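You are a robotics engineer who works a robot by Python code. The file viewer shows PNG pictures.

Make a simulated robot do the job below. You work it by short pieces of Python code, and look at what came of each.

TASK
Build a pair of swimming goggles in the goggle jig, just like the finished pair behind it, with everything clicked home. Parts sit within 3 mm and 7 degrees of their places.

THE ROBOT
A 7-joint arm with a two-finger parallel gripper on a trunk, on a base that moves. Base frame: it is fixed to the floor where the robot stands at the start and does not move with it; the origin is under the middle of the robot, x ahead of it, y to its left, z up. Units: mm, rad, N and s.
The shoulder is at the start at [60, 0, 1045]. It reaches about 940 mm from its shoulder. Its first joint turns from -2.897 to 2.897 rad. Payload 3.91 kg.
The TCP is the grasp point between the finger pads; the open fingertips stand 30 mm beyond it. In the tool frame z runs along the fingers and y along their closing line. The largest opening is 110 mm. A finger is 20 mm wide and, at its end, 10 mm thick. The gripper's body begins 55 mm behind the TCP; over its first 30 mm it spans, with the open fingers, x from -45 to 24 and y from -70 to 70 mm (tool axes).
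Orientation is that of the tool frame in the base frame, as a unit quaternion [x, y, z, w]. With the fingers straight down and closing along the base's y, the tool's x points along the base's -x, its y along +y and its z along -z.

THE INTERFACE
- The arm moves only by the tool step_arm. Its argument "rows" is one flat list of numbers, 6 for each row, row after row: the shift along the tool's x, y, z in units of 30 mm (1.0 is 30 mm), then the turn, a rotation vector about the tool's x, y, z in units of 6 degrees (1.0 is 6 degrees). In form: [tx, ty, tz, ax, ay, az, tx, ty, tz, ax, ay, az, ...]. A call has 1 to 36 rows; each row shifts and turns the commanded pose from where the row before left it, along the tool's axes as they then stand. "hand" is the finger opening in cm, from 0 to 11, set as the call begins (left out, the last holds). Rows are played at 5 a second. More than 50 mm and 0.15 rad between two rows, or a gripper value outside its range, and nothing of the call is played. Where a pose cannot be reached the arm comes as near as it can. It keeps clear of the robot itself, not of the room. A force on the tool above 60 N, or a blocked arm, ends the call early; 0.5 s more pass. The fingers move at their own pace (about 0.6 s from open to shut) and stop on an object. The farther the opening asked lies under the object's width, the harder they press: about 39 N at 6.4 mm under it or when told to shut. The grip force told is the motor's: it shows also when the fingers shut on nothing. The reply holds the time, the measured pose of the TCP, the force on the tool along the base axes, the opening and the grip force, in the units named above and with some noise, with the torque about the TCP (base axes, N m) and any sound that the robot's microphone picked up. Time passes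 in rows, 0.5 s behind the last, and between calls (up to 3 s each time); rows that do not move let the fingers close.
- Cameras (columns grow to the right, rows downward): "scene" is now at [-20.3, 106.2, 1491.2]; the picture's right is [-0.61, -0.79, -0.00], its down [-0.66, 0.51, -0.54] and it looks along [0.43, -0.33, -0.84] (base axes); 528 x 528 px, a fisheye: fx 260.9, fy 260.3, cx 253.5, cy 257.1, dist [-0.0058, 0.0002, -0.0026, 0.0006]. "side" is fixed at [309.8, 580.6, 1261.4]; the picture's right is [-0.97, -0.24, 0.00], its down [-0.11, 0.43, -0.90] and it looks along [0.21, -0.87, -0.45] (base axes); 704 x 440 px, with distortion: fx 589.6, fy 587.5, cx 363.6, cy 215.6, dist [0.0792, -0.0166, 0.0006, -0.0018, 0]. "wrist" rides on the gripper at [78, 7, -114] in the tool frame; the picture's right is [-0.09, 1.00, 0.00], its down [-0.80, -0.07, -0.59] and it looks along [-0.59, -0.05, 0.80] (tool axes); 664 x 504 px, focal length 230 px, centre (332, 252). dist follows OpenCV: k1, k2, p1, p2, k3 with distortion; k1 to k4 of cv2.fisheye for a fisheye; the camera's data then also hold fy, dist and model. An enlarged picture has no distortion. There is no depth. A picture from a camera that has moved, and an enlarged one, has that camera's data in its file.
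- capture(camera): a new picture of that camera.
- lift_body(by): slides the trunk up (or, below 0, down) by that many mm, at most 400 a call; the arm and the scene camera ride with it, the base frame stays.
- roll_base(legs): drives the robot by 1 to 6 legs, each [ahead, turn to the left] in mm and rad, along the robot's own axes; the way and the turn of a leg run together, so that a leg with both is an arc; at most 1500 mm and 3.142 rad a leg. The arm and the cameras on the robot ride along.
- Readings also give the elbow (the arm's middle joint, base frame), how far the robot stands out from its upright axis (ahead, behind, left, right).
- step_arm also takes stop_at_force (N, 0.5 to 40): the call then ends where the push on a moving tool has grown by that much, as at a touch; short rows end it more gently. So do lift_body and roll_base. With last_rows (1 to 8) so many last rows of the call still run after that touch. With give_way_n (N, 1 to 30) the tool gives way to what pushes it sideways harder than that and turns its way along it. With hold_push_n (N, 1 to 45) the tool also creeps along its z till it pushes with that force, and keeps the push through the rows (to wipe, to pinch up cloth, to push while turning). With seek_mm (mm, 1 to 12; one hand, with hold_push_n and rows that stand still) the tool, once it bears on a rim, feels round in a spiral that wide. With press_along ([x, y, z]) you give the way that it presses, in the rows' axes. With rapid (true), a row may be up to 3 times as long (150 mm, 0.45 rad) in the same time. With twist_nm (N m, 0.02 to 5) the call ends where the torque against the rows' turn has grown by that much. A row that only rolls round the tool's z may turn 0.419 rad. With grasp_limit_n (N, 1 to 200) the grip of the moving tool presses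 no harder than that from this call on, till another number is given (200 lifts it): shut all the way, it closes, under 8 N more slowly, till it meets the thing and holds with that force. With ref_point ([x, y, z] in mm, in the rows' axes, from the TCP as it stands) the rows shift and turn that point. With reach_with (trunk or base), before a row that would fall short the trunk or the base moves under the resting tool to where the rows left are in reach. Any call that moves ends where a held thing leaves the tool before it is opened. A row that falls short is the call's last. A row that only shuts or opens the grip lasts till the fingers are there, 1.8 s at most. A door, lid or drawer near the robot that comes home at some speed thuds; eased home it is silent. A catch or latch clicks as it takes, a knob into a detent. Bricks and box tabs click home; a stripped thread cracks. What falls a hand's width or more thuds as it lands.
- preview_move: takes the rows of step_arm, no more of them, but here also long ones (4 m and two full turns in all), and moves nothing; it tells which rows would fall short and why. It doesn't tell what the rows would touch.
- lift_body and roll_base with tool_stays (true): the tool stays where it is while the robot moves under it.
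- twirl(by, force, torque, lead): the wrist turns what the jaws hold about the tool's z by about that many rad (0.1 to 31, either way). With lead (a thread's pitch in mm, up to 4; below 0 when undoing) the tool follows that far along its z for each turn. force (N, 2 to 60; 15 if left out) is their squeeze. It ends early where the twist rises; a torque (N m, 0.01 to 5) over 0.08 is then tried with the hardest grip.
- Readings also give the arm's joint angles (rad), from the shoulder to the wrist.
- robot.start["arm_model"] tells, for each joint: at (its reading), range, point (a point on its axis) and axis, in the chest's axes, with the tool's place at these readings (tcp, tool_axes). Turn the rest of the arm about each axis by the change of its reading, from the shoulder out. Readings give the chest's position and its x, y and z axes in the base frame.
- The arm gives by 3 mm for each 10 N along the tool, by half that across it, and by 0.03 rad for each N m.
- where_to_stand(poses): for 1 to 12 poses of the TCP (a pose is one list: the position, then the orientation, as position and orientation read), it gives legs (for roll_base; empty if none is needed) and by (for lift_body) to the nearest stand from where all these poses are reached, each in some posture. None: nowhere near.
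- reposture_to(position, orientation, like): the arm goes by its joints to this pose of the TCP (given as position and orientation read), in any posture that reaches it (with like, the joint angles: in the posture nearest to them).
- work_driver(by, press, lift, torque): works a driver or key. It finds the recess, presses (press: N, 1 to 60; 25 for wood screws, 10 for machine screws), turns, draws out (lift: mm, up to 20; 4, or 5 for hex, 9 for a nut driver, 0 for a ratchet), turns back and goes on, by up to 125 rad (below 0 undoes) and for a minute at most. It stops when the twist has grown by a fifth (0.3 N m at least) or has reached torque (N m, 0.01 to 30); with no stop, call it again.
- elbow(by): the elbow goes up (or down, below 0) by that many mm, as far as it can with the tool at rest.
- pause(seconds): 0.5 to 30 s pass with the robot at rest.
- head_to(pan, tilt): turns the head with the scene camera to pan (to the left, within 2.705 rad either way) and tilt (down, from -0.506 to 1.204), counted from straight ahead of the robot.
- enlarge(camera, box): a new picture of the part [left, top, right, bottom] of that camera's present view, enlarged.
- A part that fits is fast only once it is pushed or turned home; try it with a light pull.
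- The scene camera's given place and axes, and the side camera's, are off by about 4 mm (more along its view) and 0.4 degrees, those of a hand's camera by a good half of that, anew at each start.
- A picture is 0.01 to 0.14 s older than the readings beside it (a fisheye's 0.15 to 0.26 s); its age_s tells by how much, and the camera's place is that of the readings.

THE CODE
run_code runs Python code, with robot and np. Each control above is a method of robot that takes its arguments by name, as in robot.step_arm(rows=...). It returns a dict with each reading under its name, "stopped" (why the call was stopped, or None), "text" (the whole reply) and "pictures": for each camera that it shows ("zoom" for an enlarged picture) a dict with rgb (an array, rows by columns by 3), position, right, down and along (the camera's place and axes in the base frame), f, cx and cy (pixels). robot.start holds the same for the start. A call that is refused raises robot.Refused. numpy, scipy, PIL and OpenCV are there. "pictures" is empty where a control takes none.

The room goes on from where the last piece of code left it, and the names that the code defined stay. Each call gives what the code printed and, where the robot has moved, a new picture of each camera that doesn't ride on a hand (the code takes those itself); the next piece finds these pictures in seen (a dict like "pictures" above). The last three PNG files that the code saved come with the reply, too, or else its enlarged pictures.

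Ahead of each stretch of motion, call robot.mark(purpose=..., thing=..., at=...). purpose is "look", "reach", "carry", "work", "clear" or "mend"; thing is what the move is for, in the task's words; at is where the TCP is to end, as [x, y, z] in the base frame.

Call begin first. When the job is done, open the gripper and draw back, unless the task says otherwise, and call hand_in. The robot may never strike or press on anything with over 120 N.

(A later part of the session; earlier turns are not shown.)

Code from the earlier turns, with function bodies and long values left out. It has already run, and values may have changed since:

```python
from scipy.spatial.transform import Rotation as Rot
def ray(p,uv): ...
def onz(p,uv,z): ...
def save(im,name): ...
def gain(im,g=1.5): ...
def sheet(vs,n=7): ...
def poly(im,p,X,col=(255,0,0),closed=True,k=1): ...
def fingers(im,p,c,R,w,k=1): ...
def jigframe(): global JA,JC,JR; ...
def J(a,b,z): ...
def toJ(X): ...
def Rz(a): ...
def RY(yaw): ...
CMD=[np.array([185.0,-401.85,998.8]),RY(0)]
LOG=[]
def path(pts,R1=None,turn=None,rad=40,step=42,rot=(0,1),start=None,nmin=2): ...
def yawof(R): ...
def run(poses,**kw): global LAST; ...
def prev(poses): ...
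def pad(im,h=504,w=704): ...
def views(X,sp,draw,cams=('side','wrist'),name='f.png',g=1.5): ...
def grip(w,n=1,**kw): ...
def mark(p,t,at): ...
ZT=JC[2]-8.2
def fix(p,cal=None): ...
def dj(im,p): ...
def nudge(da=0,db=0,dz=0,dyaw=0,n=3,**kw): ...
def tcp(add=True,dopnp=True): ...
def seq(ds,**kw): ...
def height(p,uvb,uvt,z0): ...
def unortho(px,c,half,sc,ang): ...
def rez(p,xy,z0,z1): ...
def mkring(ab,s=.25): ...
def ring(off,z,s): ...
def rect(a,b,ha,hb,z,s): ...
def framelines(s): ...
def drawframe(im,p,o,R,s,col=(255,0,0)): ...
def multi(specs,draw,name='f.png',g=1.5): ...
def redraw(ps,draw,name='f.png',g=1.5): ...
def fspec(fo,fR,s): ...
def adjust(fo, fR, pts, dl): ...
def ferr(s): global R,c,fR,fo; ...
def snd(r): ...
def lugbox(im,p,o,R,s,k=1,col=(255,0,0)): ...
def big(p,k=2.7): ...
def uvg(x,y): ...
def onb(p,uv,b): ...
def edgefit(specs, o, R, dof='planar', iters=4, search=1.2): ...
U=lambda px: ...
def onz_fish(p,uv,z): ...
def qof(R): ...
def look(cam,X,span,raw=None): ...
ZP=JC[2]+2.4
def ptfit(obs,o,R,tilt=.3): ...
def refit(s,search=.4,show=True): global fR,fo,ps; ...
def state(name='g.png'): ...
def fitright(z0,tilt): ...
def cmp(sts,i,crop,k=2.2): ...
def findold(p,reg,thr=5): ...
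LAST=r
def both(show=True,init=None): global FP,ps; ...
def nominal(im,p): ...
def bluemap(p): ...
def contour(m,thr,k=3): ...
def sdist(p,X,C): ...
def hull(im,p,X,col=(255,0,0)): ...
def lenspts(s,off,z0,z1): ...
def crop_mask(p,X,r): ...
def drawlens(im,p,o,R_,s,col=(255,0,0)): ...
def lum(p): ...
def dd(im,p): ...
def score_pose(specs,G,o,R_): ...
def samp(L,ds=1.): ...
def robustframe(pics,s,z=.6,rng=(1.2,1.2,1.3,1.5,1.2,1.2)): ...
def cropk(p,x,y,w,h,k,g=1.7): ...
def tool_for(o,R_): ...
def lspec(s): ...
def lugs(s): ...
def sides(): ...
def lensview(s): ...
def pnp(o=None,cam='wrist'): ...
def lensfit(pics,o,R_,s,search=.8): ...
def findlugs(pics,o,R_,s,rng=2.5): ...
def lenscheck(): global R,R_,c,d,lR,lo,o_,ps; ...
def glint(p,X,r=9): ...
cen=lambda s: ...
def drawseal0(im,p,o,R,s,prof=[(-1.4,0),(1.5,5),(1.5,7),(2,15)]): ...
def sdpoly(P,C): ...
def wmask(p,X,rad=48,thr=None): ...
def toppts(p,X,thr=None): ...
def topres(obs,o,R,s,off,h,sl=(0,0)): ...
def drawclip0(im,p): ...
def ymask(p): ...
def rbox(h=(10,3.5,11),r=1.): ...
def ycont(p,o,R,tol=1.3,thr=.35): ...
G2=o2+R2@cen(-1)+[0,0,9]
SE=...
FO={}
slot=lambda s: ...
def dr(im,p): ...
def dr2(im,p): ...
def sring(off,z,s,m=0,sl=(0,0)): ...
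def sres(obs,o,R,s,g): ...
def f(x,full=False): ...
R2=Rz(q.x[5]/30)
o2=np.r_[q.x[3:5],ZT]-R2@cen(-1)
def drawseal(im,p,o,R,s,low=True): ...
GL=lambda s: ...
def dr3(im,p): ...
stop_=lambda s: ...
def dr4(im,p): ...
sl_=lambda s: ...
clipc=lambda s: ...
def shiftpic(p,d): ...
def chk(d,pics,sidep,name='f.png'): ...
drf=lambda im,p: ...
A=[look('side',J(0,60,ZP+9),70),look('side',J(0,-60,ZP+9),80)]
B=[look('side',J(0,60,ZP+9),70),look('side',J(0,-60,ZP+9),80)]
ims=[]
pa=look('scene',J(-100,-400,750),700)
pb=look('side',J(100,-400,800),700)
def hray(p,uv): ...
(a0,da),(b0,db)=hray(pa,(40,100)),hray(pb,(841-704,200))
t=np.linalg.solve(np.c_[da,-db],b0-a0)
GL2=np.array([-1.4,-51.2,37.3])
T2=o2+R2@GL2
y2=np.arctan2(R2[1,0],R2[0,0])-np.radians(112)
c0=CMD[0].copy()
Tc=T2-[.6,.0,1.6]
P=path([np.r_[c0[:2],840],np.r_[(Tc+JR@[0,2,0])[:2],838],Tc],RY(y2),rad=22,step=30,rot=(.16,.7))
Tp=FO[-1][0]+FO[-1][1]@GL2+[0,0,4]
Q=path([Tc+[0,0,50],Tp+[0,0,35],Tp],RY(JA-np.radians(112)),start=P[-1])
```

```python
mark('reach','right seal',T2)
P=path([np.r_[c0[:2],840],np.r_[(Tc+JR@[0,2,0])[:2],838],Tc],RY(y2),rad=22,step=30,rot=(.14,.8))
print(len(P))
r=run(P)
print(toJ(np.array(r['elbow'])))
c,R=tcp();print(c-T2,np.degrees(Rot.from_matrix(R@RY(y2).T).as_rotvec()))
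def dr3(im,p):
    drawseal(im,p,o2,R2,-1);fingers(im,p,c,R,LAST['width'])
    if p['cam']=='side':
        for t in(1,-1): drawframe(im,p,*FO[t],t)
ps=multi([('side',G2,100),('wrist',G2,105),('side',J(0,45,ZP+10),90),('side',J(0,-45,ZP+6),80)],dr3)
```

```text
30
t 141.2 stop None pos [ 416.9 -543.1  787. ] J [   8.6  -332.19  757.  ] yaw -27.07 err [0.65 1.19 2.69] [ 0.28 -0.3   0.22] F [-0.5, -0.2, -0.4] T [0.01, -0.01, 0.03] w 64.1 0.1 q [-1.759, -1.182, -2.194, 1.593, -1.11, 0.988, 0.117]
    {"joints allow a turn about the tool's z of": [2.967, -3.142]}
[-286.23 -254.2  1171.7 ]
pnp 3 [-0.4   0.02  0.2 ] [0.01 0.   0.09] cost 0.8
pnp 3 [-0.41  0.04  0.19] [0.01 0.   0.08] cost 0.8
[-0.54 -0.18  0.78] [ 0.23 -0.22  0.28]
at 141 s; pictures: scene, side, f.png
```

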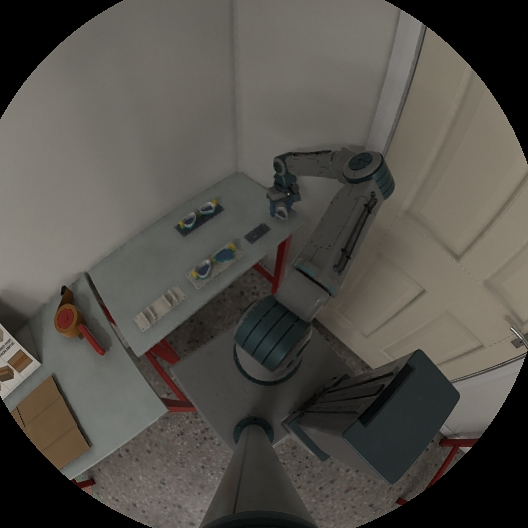

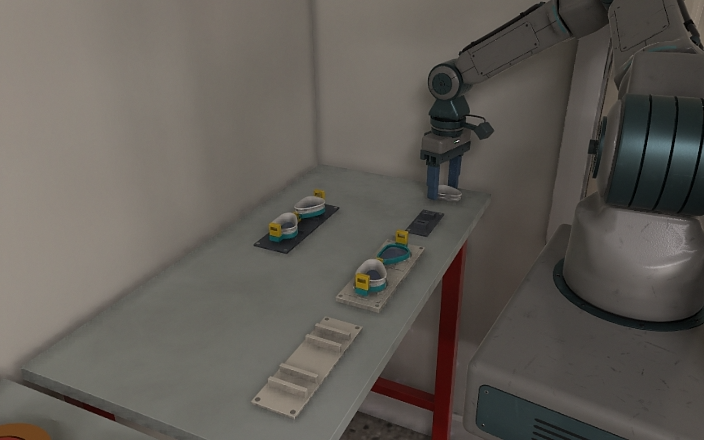

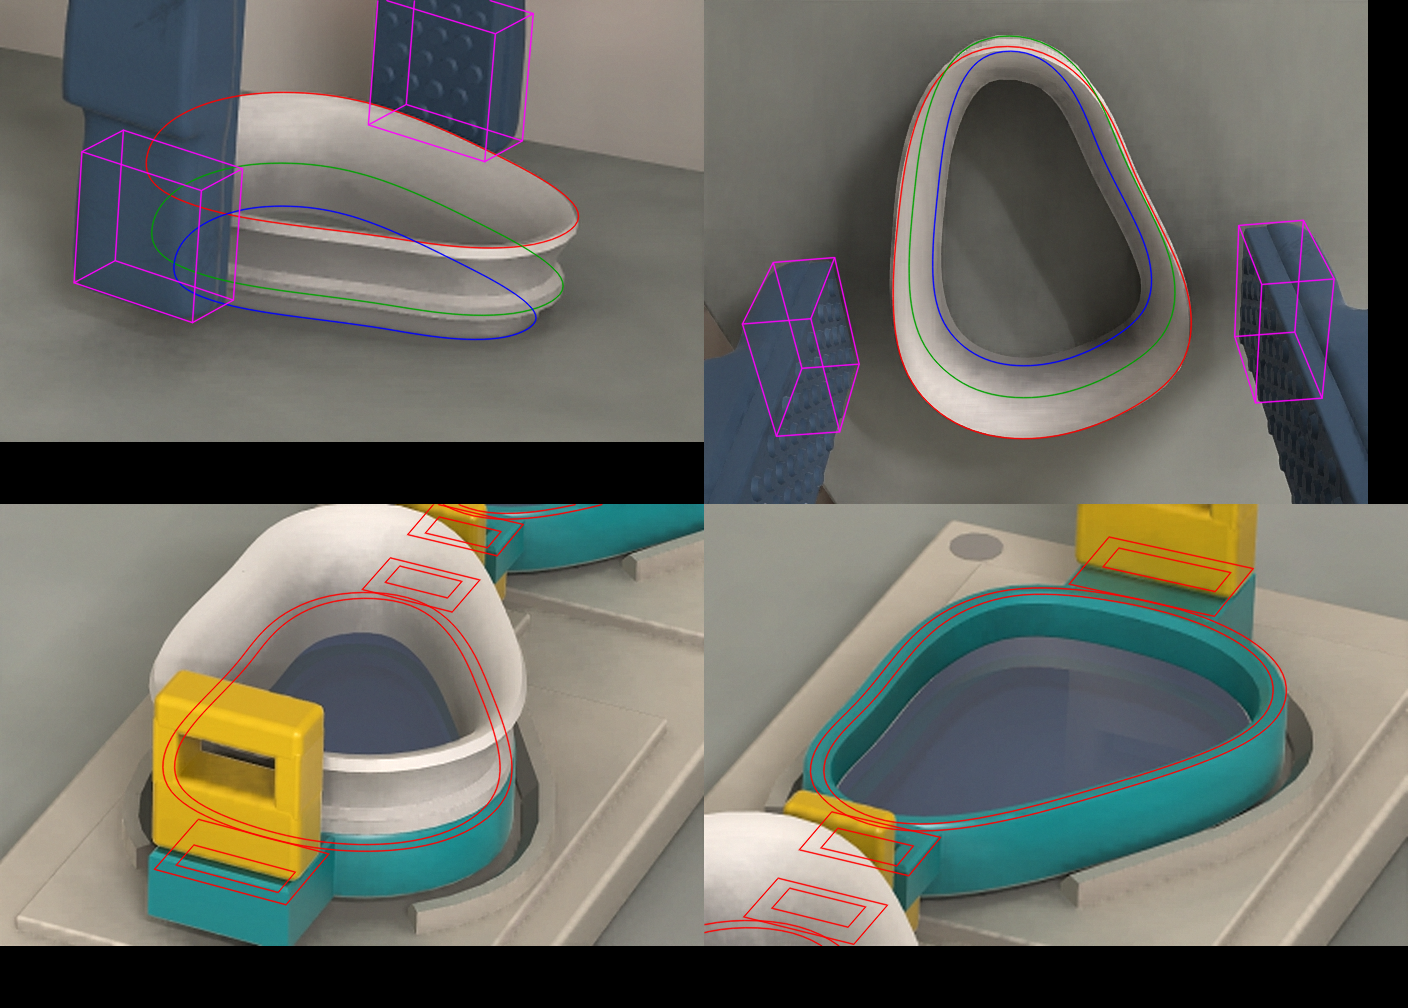

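```python
ps=multi([('side',J(0,65,ZP+6),70),('side',J(-5,0,ZP+4),45),('side',J(20,55,ZP+4),40),('side',J(-22,50,ZP+4),40),('scene',J(0,45,ZP+6),110),('scene',J(0,-20,ZP+6),110)],lambda im,p:None)
ps2=multi([('wrist',J(0,0,ZP+6),150),('side',J(15,-20,ZP+4),45)],lambda im,p:None,'g.png')
```

```text
at 141 s; pictures: f.png, g.png
```

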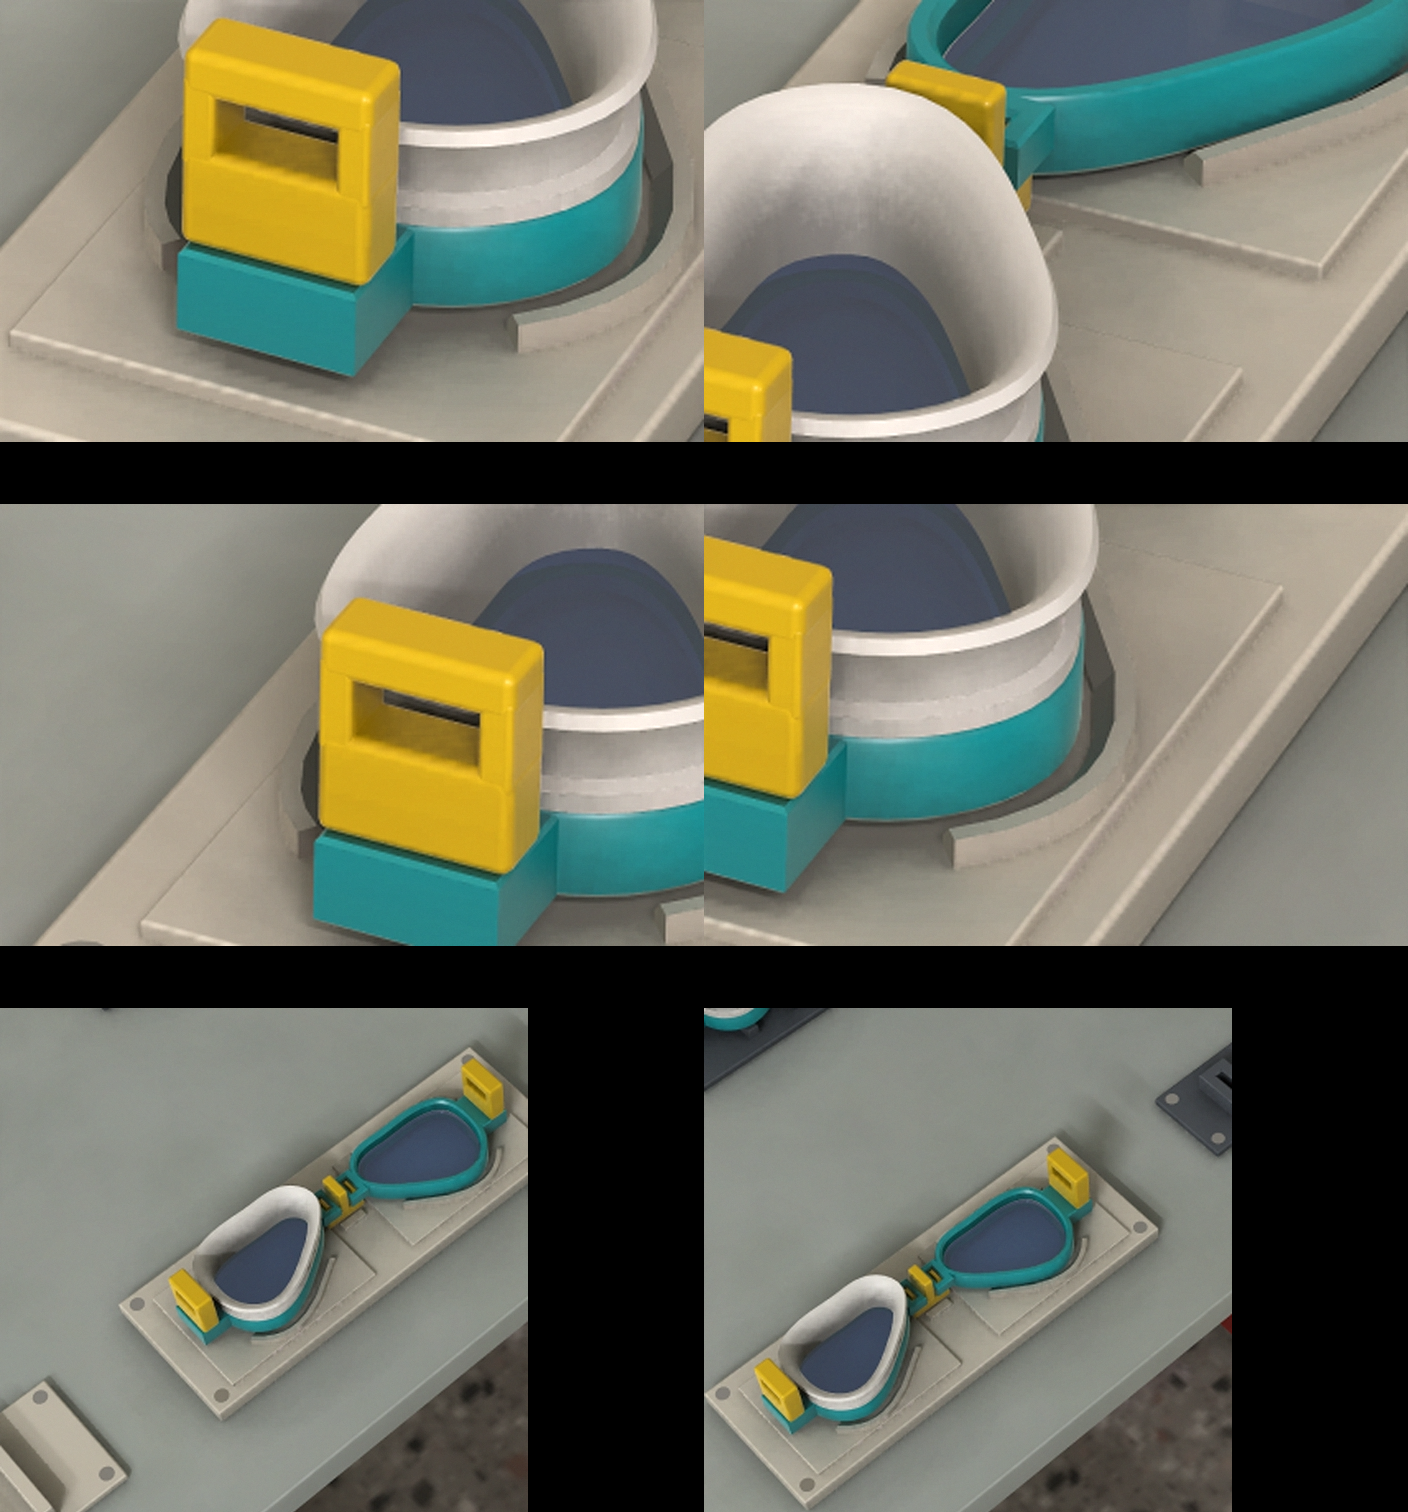

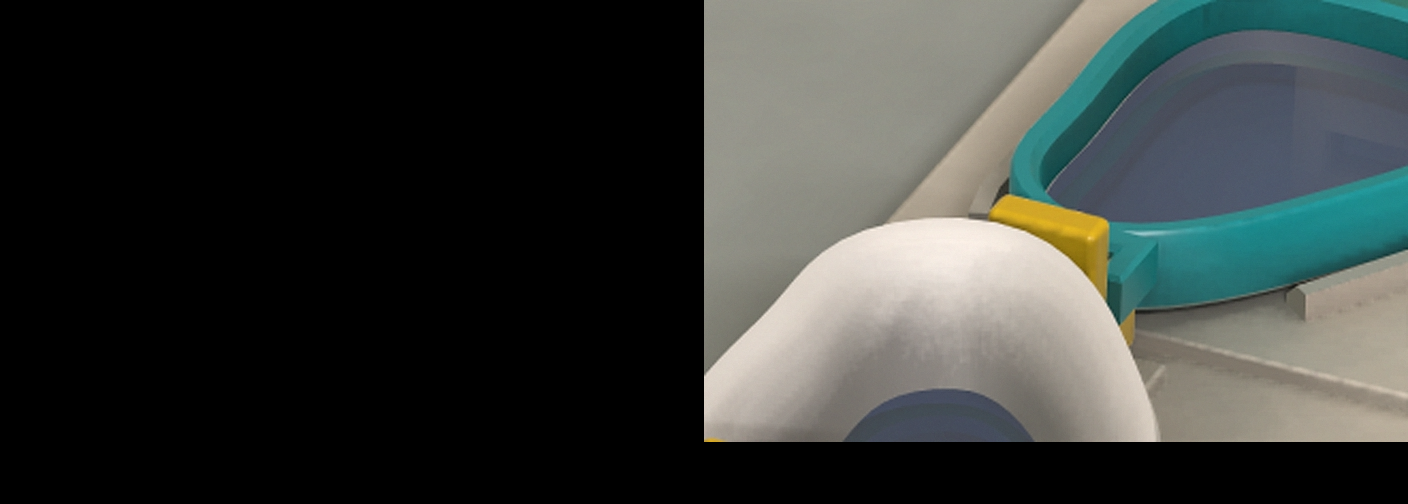

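```python
r=grip(4.0,2,grasp_limit_n=25)
assert 42<r['width']<48
c,R=tcp();s=-1
pp=[look('wrist',G2,105),look('side',G2,100)]
o2b,R2b=edgefit([(p,stop_(-1)) for p in pp],o2,R2,search=1.2);print(o2b+R2b@cen(-1)-o2-R2@cen(-1),np.degrees(Rot.from_matrix(R2b@R2.T).as_rotvec()))
held=(R.T@(o2b-c),R.T@R2b)
ims=[]
for p in pp:
    im=gain(p['rgb'],1.5).copy();drawseal(im,p,o2b,R2b,-1);ims.append(pad(im))
save(sheet(ims,2),'f.png')
T,Rt=tool_for(J(.9,.2,ZP+4.6),JR@Rz(np.radians(-.05)));print(toJ(T),np.degrees(yawof(Rt)))
c0=CMD[0].copy();H=T+JR@[-.2,1.0,6.5]
P=path([np.r_[c0[:2],836],np.r_[(T+JR@[0,3,0])[:2],845],H],Rt,rad=14,step=24,rot=(.2,.8))
print([(toJ(p[0]-[0,0,38]).round(0),round(np.degrees(yawof(p[1])))) for p in P])
pv=prev(P)
```

```text
t 142.6 stop None pos [ 416.4 -543.9  787.6] J [   8.27 -333.07  757.6 ] yaw -27.29 err [0.15 0.39 3.29] [ 0.42 -0.22 -0.01] F [-0.2, -0.6, 0.3] T [-0.01, 0.0, 0.01] w 45.4 22.6 q [-1.761, -1.182, -2.194, 1.593, -1.11, 0.99, 0.122]
    {'mean force': [0.25, -0.23, 0.38], "joints allow a turn about the tool's z of": [2.967, -3.142]}
pnp 3 [ 0.33 -0.48 -0.13] [-0.03 -0.01 -0.01] cost 0.8
pnp 3 [ 0.38 -0.53 -0.13] [-0.03  0.   -0.02] cost 0.9
fit: n 271 inliers 182 at [ -42.55 -336.71  748.61] rot [ 0.    0.   95.99]
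[-0.14  0.63  0.  ] [0.   0.   0.13]
[ -0.67 -50.93 801.38] -123.28340280388065
[(array([   8., -333.,  748.]), -27), (array([   8., -333.,  754.]), -27), (array([   8., -333.,  763.]), -27), (array([   8., -333.,  776.]), -27), (array([   8., -332.,  792.]), -28), (array([   8., -314.,  799.]), -31), (array([   7., -293.,  799.]), -38), (array([   6., -272.,  800.]), -47), (array([   6., -251.,  801.]), -55), (array([   5., -230.,  801.]), -63), (array([   4., -209.,  802.]), -71), (array([   4., -188.,  803.]), -79), (array([   3., -167.,  803.]), -88), (array([   2., -146.,  804.]), -96), (array([   2., -125.,  805.]), -104), (array([   1., -104.,  805.]), -112), (array([  0., -82., 806.]), -119), (array([ -0., -62., 807.]), -123), (array([ -1., -49., 799.]), -123), (array([ -1., -49., 786.]), -123), (array([ -1., -50., 777.]), -123), (array([ -1., -50., 772.]), -123), (array([ -1., -50., 770.]), -123)]
every row is in reach
at 143 s; pictures: scene, side, f.png
```

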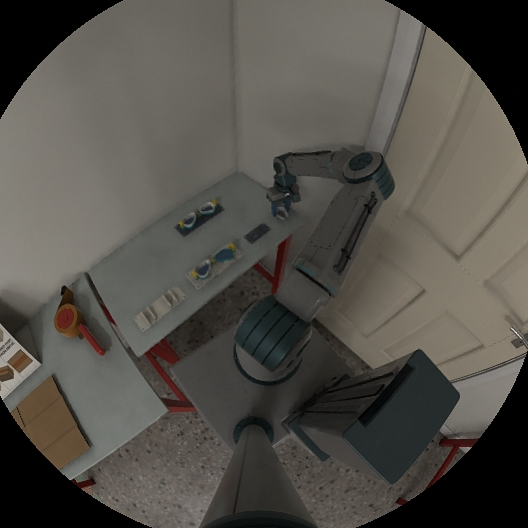

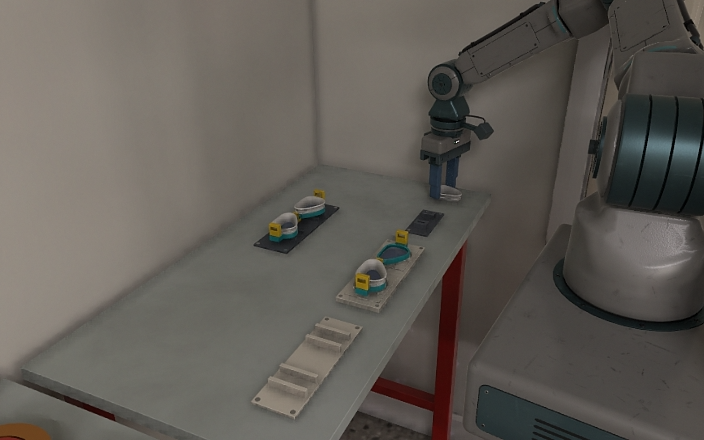

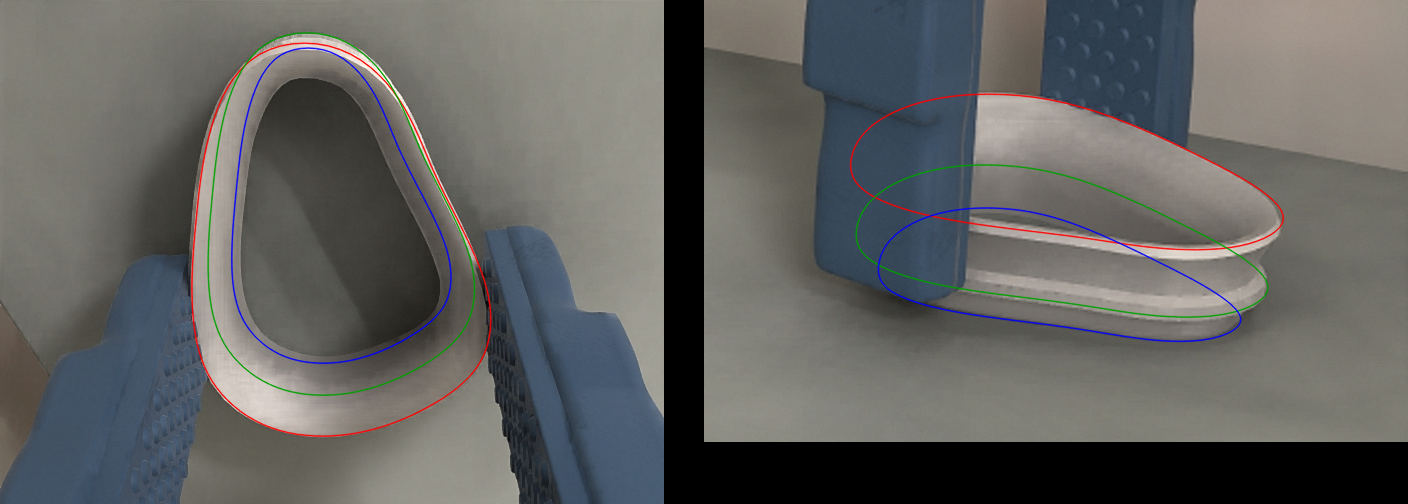

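```python
mark('carry','right seal',T)
r=run(P)
c,R=tcp();so,sR=c+R@held[0],R@held[1]
print('seal centre',toJ(so+sR@cen(-1))-toJ(FO[-1][0]+FO[-1][1]@cen(-1)),np.degrees(Rot.from_matrix(FO[-1][1].T@sR).as_rotvec()))
def dr5(im,p):
    drawseal(im,p,so,sR,s)
    for t in(1,-1): drawframe(im,p,*FO[t],t,(255,0,255))
ps=multi([('side',J(0,-45,ZP+14),90),('wrist',J(0,-42,ZP+14),110),('wrist',J(0,45,ZP+14),120),('wrist',J(6,0,ZP+5),50)],dr5)
ps2=multi([('wrist',J(14,0,ZP),30),('wrist',J(-2,0,ZP),30),('wrist',J(22,45,ZP+3),60),('wrist',J(-22,45,ZP+3),60)],lambda im,p:None,'g.png',1.8)
```

```text
t 147.5 stop None pos [ 461.9 -263.4  809. ] J [ -1.3  -49.07 779.  ] yaw -123.03 err [-0.25  0.93  1.12] [-0.15 -0.21  0.26] F [0.9, 0.7, -0.2] T [-0.03, -0.01, 0.0] w 45.4 23.1 q [-2.154, -0.78, -2.349, 2.271, -1.154, 0.578, 2.569]
    {"joints allow a turn about the tool's z of": [0.524, -5.76]}
pnp 2 [-0.06 -1.56 -0.74] [-0.07 -0.05 -0.09] cost 4.0
pnp 2 [-0.04 -1.55 -0.75] [-0.07 -0.05 -0.08] cost 3.9
seal centre [ 0.11  2.04 11.93] [ 0.09 -0.09  0.02]
at 148 s; pictures: scene, side, f.png, g.png
```

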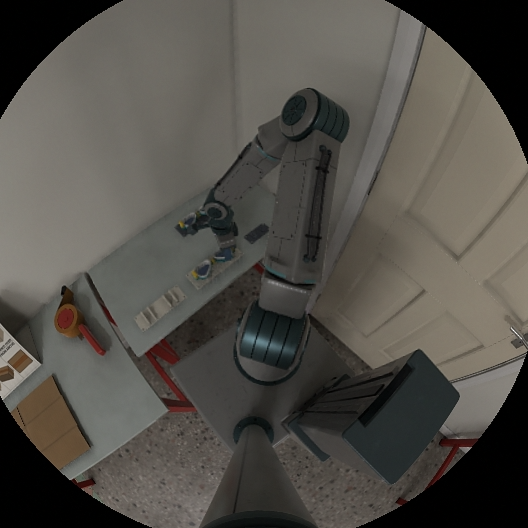

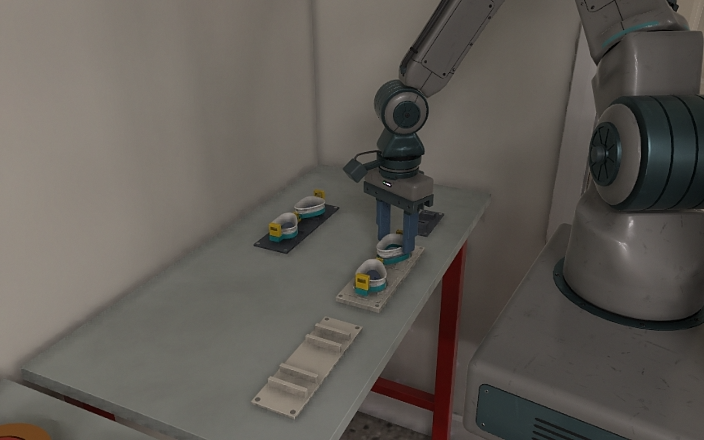

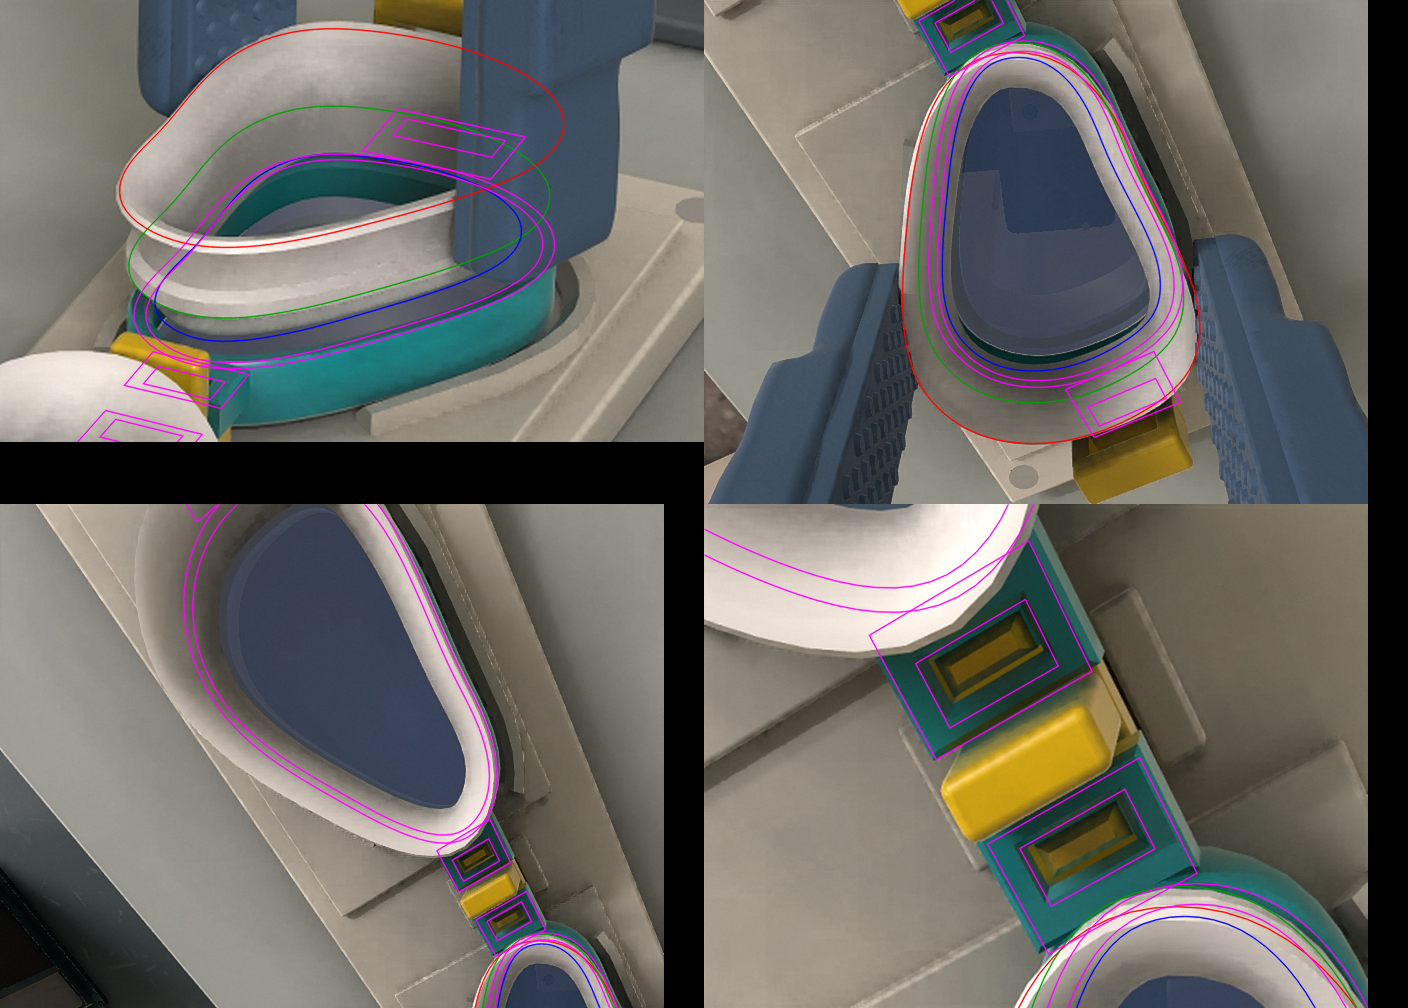

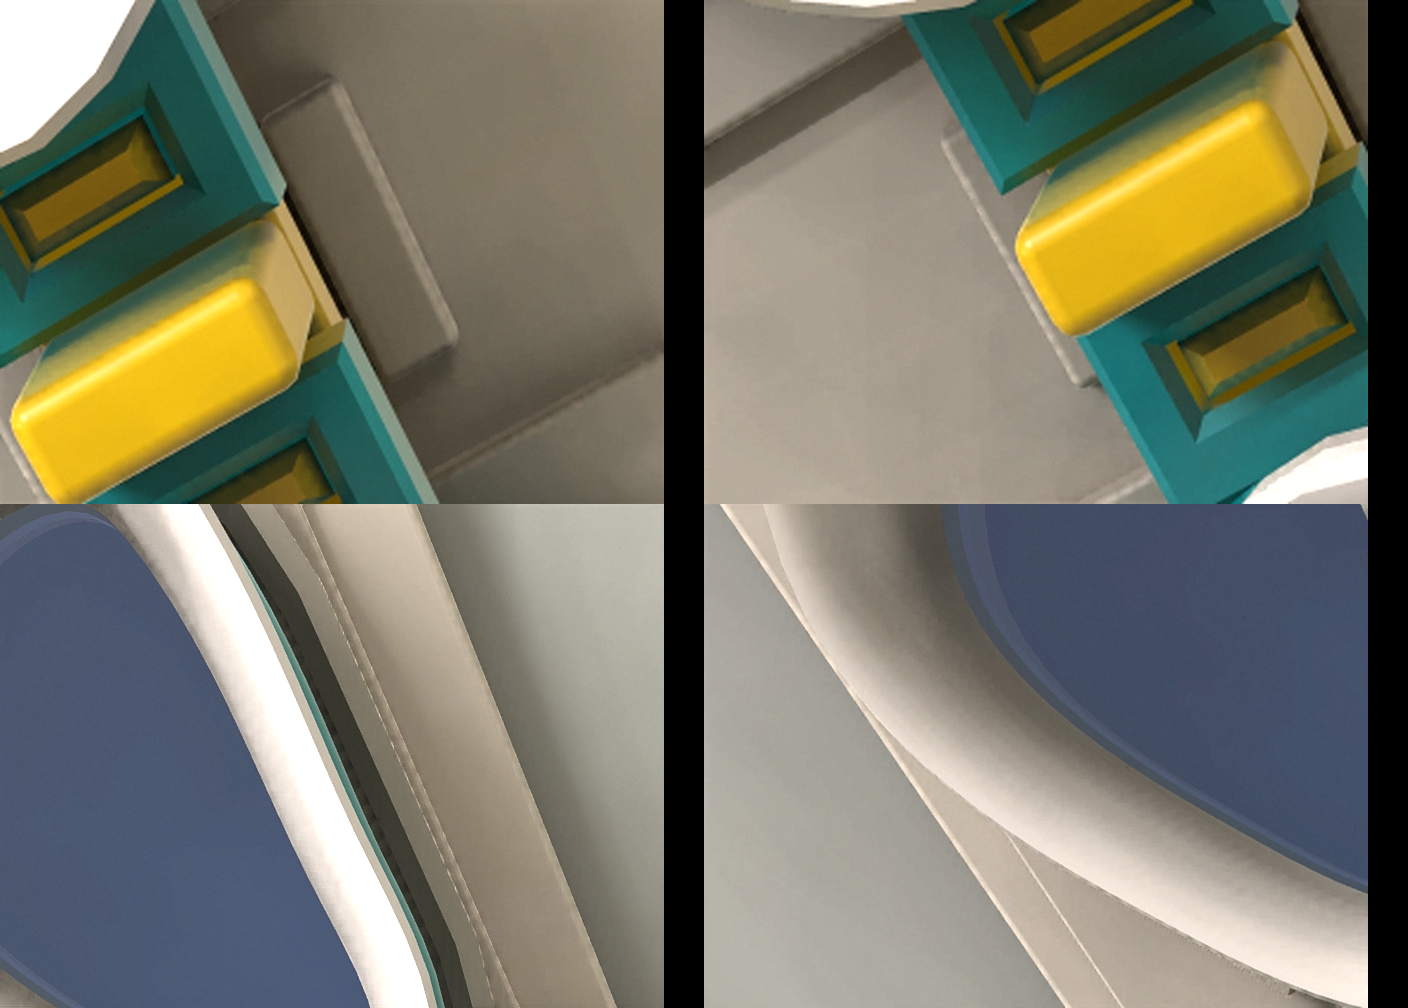

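```python
mark('carry','right seal',T+JR@[-.6,-.4,-.6])
r=seq([(-.1,-1.7,-1),(0,0,-2),(0,0,-2),(-.3,-.8,-1)],stop_at_force=4)
print(snd(r))
c,R=tcp();so,sR=c+R@held[0],R@held[1]
print('seal centre',toJ(so+sR@cen(-1))-toJ(FO[-1][0]+FO[-1][1]@cen(-1)),np.degrees(Rot.from_matrix(FO[-1][1].T@sR).as_rotvec()))
ps=multi([('side',J(0,-45,ZP+14),90),('side',J(0,55,ZP+10),80),('wrist',J(0,-42,ZP+14),110),('wrist',J(6,0,ZP+5),50)],dr5)
```

```text
t 148.8 stop None pos [ 462.8 -266.   804.9] J [  0.08 -51.44 774.9 ] yaw -123.03 err [1.52 0.71 3.02] [-0.15 -0.21  0.26] F [-0.6, 0.5, -1.4] T [0.03, -0.02, -0.03] w 45.4 23.1 q [-2.157, -0.792, -2.363, 2.265, -1.169, 0.571, 2.574]
    {"joints allow a turn about the tool's z of": [0.524, -5.76]}
[]
pnp 2 [-0.72 -2.03 -1.54] [-0.07 -0.01 -0.08] cost 6.9
pnp 2 [-0.73 -2.   -1.54] [-0.07 -0.01 -0.08] cost 6.8
seal centre [ 0.08 -0.31  6.71] [ 0.19 -0.1  -0.04]
at 149 s; pictures: scene, side, f.png
```

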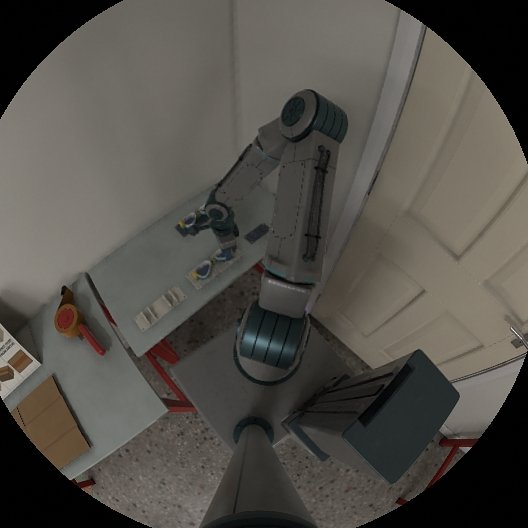

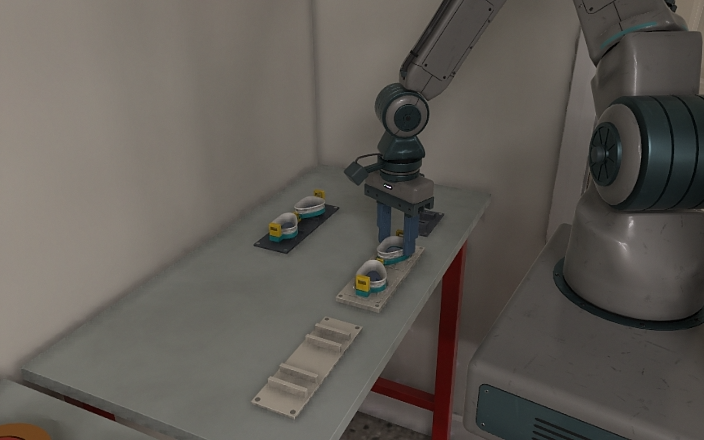

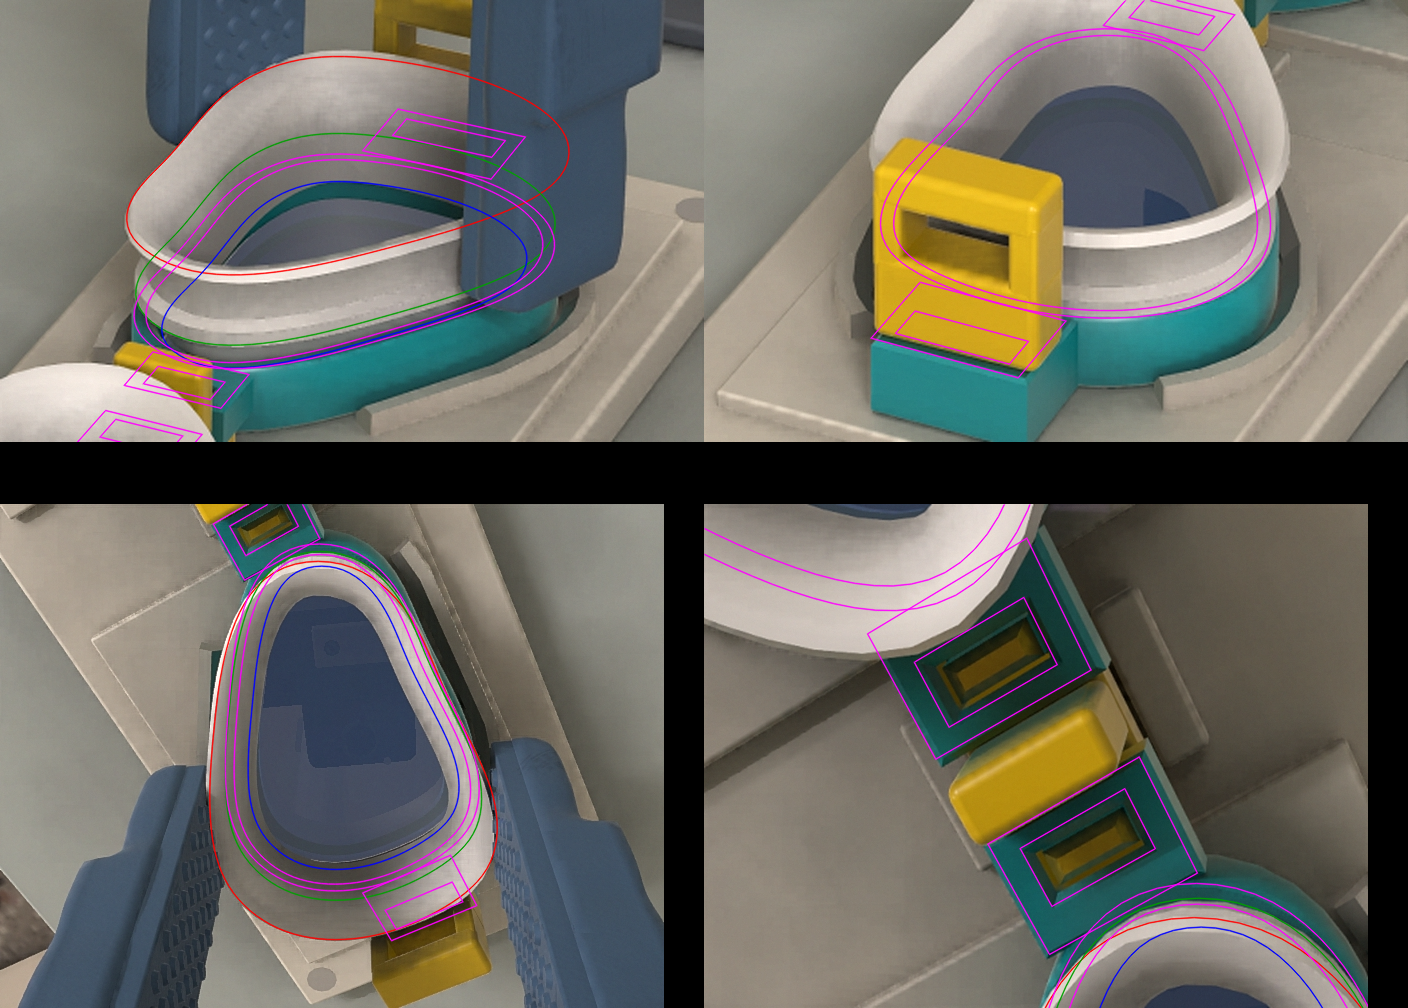

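```python
mark('work','right seal',T+JR@[-.6,-.4,-.6])
r=seq([(0,0,-2.5),(0,0,-2.5),(0,0,-2.5),(0,0,-2)],stop_at_force=14)
print(snd(r))
c,R=tcp();so,sR=c+R@held[0],R@held[1]
print('seal centre',toJ(so+sR@cen(-1))-toJ(FO[-1][0]+FO[-1][1]@cen(-1)),np.degrees(Rot.from_matrix(FO[-1][1].T@sR).as_rotvec()))
ps=multi([('side',J(0,-45,ZP+12),85),('side',J(210,-135,772),95),('wrist',J(0,-42,ZP+14),110),('side',J(0,55,ZP+10),80)],lambda im,p:None)
```

```text
t 150.3 stop stopped in row 4: the force on the tool changed by as much as was asked; the commanded pose now lies on the row's line, as far along as the tool got pos [ 462.3 -265.3  802. ] J [ -0.54 -50.85 772.  ] yaw -123.03 err [1.02 1.41 9.62] [-0.15 -0.21  0.26] F [-1.2, -0.4, 0.6] T [-0.06, 0.03, 0.02] w 45.4 22.6 q [-2.126, -0.824, -2.321, 2.265, -1.218, 0.607, 2.611]
    {"joints allow a turn about the tool's z of": [0.524, -5.76], 'heard': 'snap', 'stopped in row 4': "the force on the tool changed by as much as was asked; the commanded pose now lies on the row's line, as far along as the tool got"}
['heard: snap', "stopped in row 4: the force on the tool changed by as much as was asked; the commanded pose now lies on the row's line, as far along as the tool got"]
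pnp 2 [ 0.62 -1.36  0.11] [-0.06 -0.03  0.04] cost 2.9
pnp 2 [ 0.67 -1.34  0.14] [-0.06 -0.03  0.05] cost 3.0
seal centre [ 0.45 -0.05  3.89] [ 0.19 -0.03 -0.05]
at 150 s; pictures: scene, side, f.png
```

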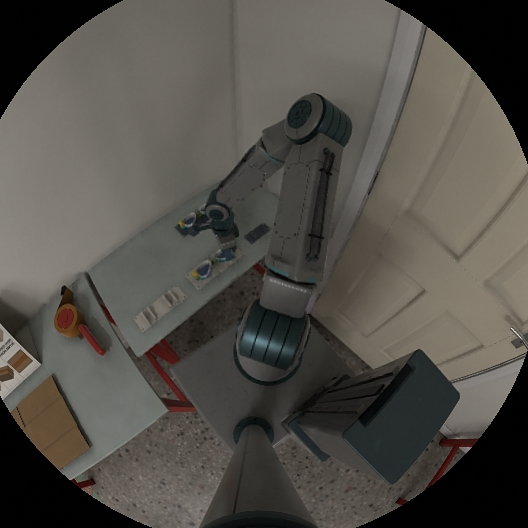

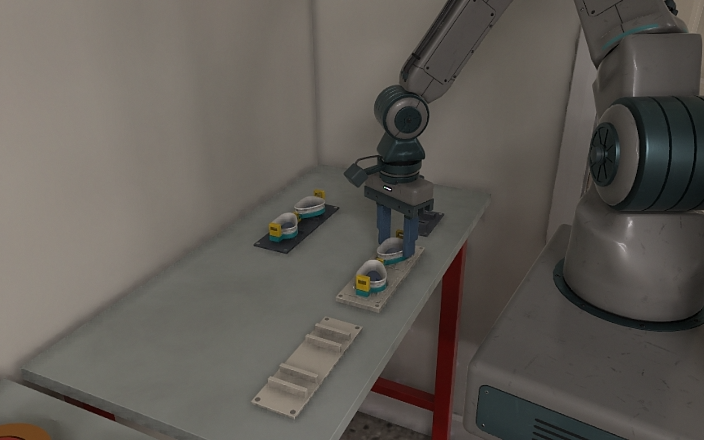

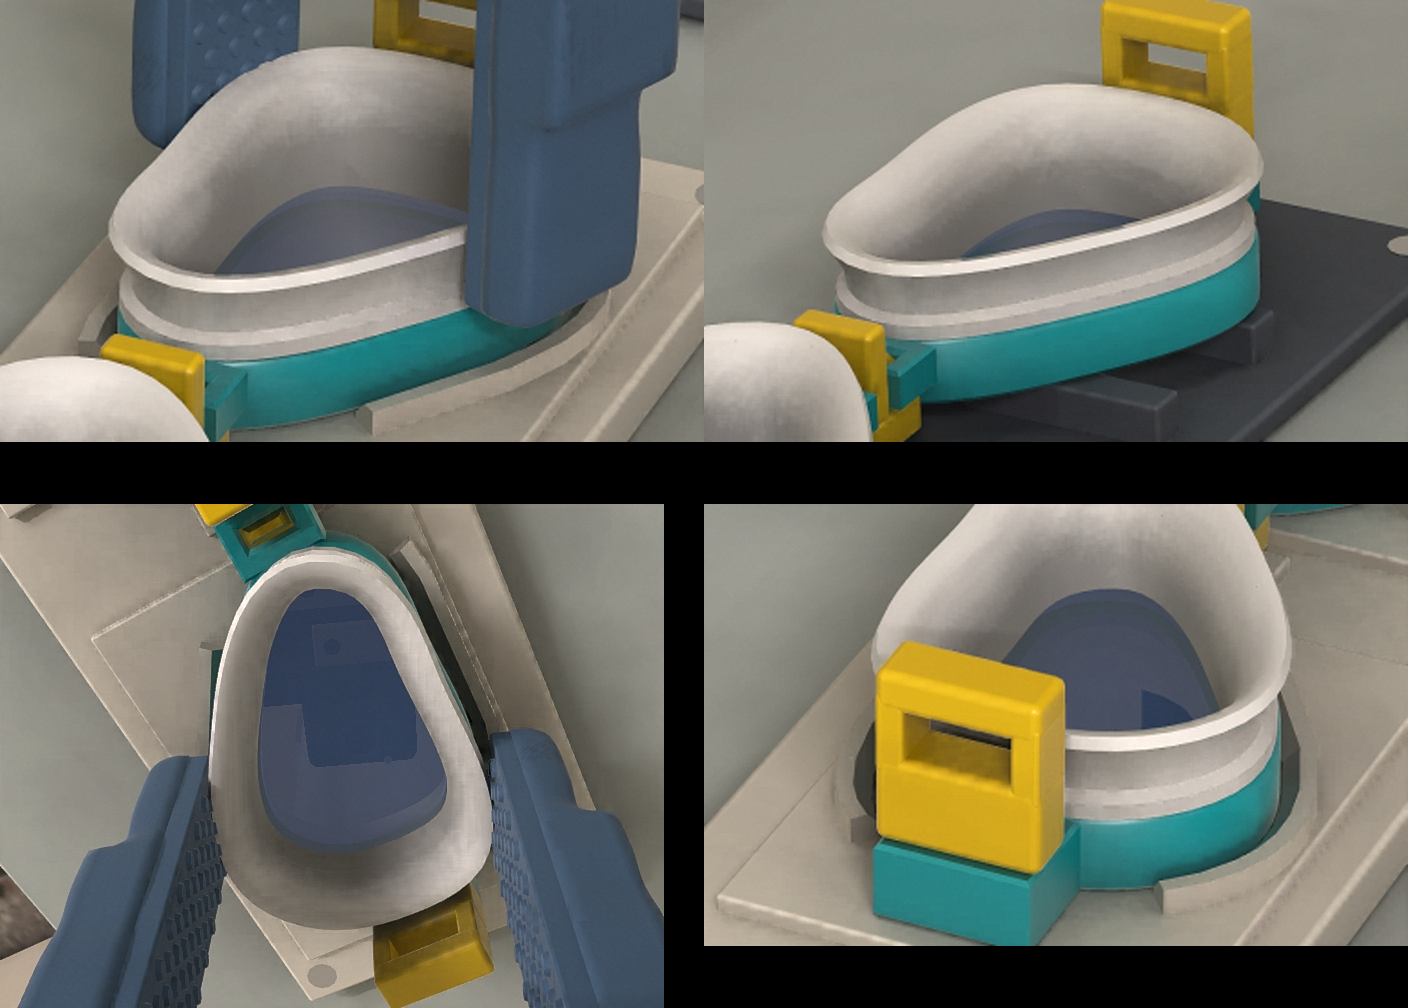

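```python
CMD[0][2]=799.5
A=[look('side',J(0,-30,ZP+7),60),look('side',J(0,60,ZP+9),70)]
r=seq([(0,0,1),(0,0,.7)],stop_at_force=4)
B=[look('side',J(0,-30,ZP+7),60),look('side',J(0,60,ZP+9),70)]
c,R=tcp();so,sR=c+R@held[0],R@held[1]
print('seal centre',toJ(so+sR@cen(-1))-toJ(FO[-1][0]+FO[-1][1]@cen(-1)))
ims=[]
for p in A+B:
    im=gain(p['rgb'],1.5).copy();drf(im,p);poly(im,p,ring(2,0,-1)@FO[-1][1].T+FO[-1][0],(0,0,255));ims.append(pad(im))
save(sheet(ims,2),'f.png')
```

```text
t 151.0 stop None pos [ 461.  -265.9  801.5] J [ -1.7  -51.69 771.5 ] yaw -123.03 err [-0.28  0.81  0.3 ] [-0.15 -0.21  0.26] F [-0.6, -0.2, -0.6] T [0.0, 0.04, -0.01] w 45.4 23.1 q [-2.124, -0.824, -2.32, 2.265, -1.216, 0.607, 2.608]
    {"joints allow a turn about the tool's z of": [0.524, -5.76]}
pnp 2 [ 0.27 -2.34 -0.92] [-0.06 -0.15  0.06] cost 6.5
pnp 2 [ 0.26 -2.4  -0.96] [-0.06 -0.15  0.05] cost 6.6
seal centre [ 0.1  -0.32  4.08]
at 151 s; pictures: scene, side, f.png
```

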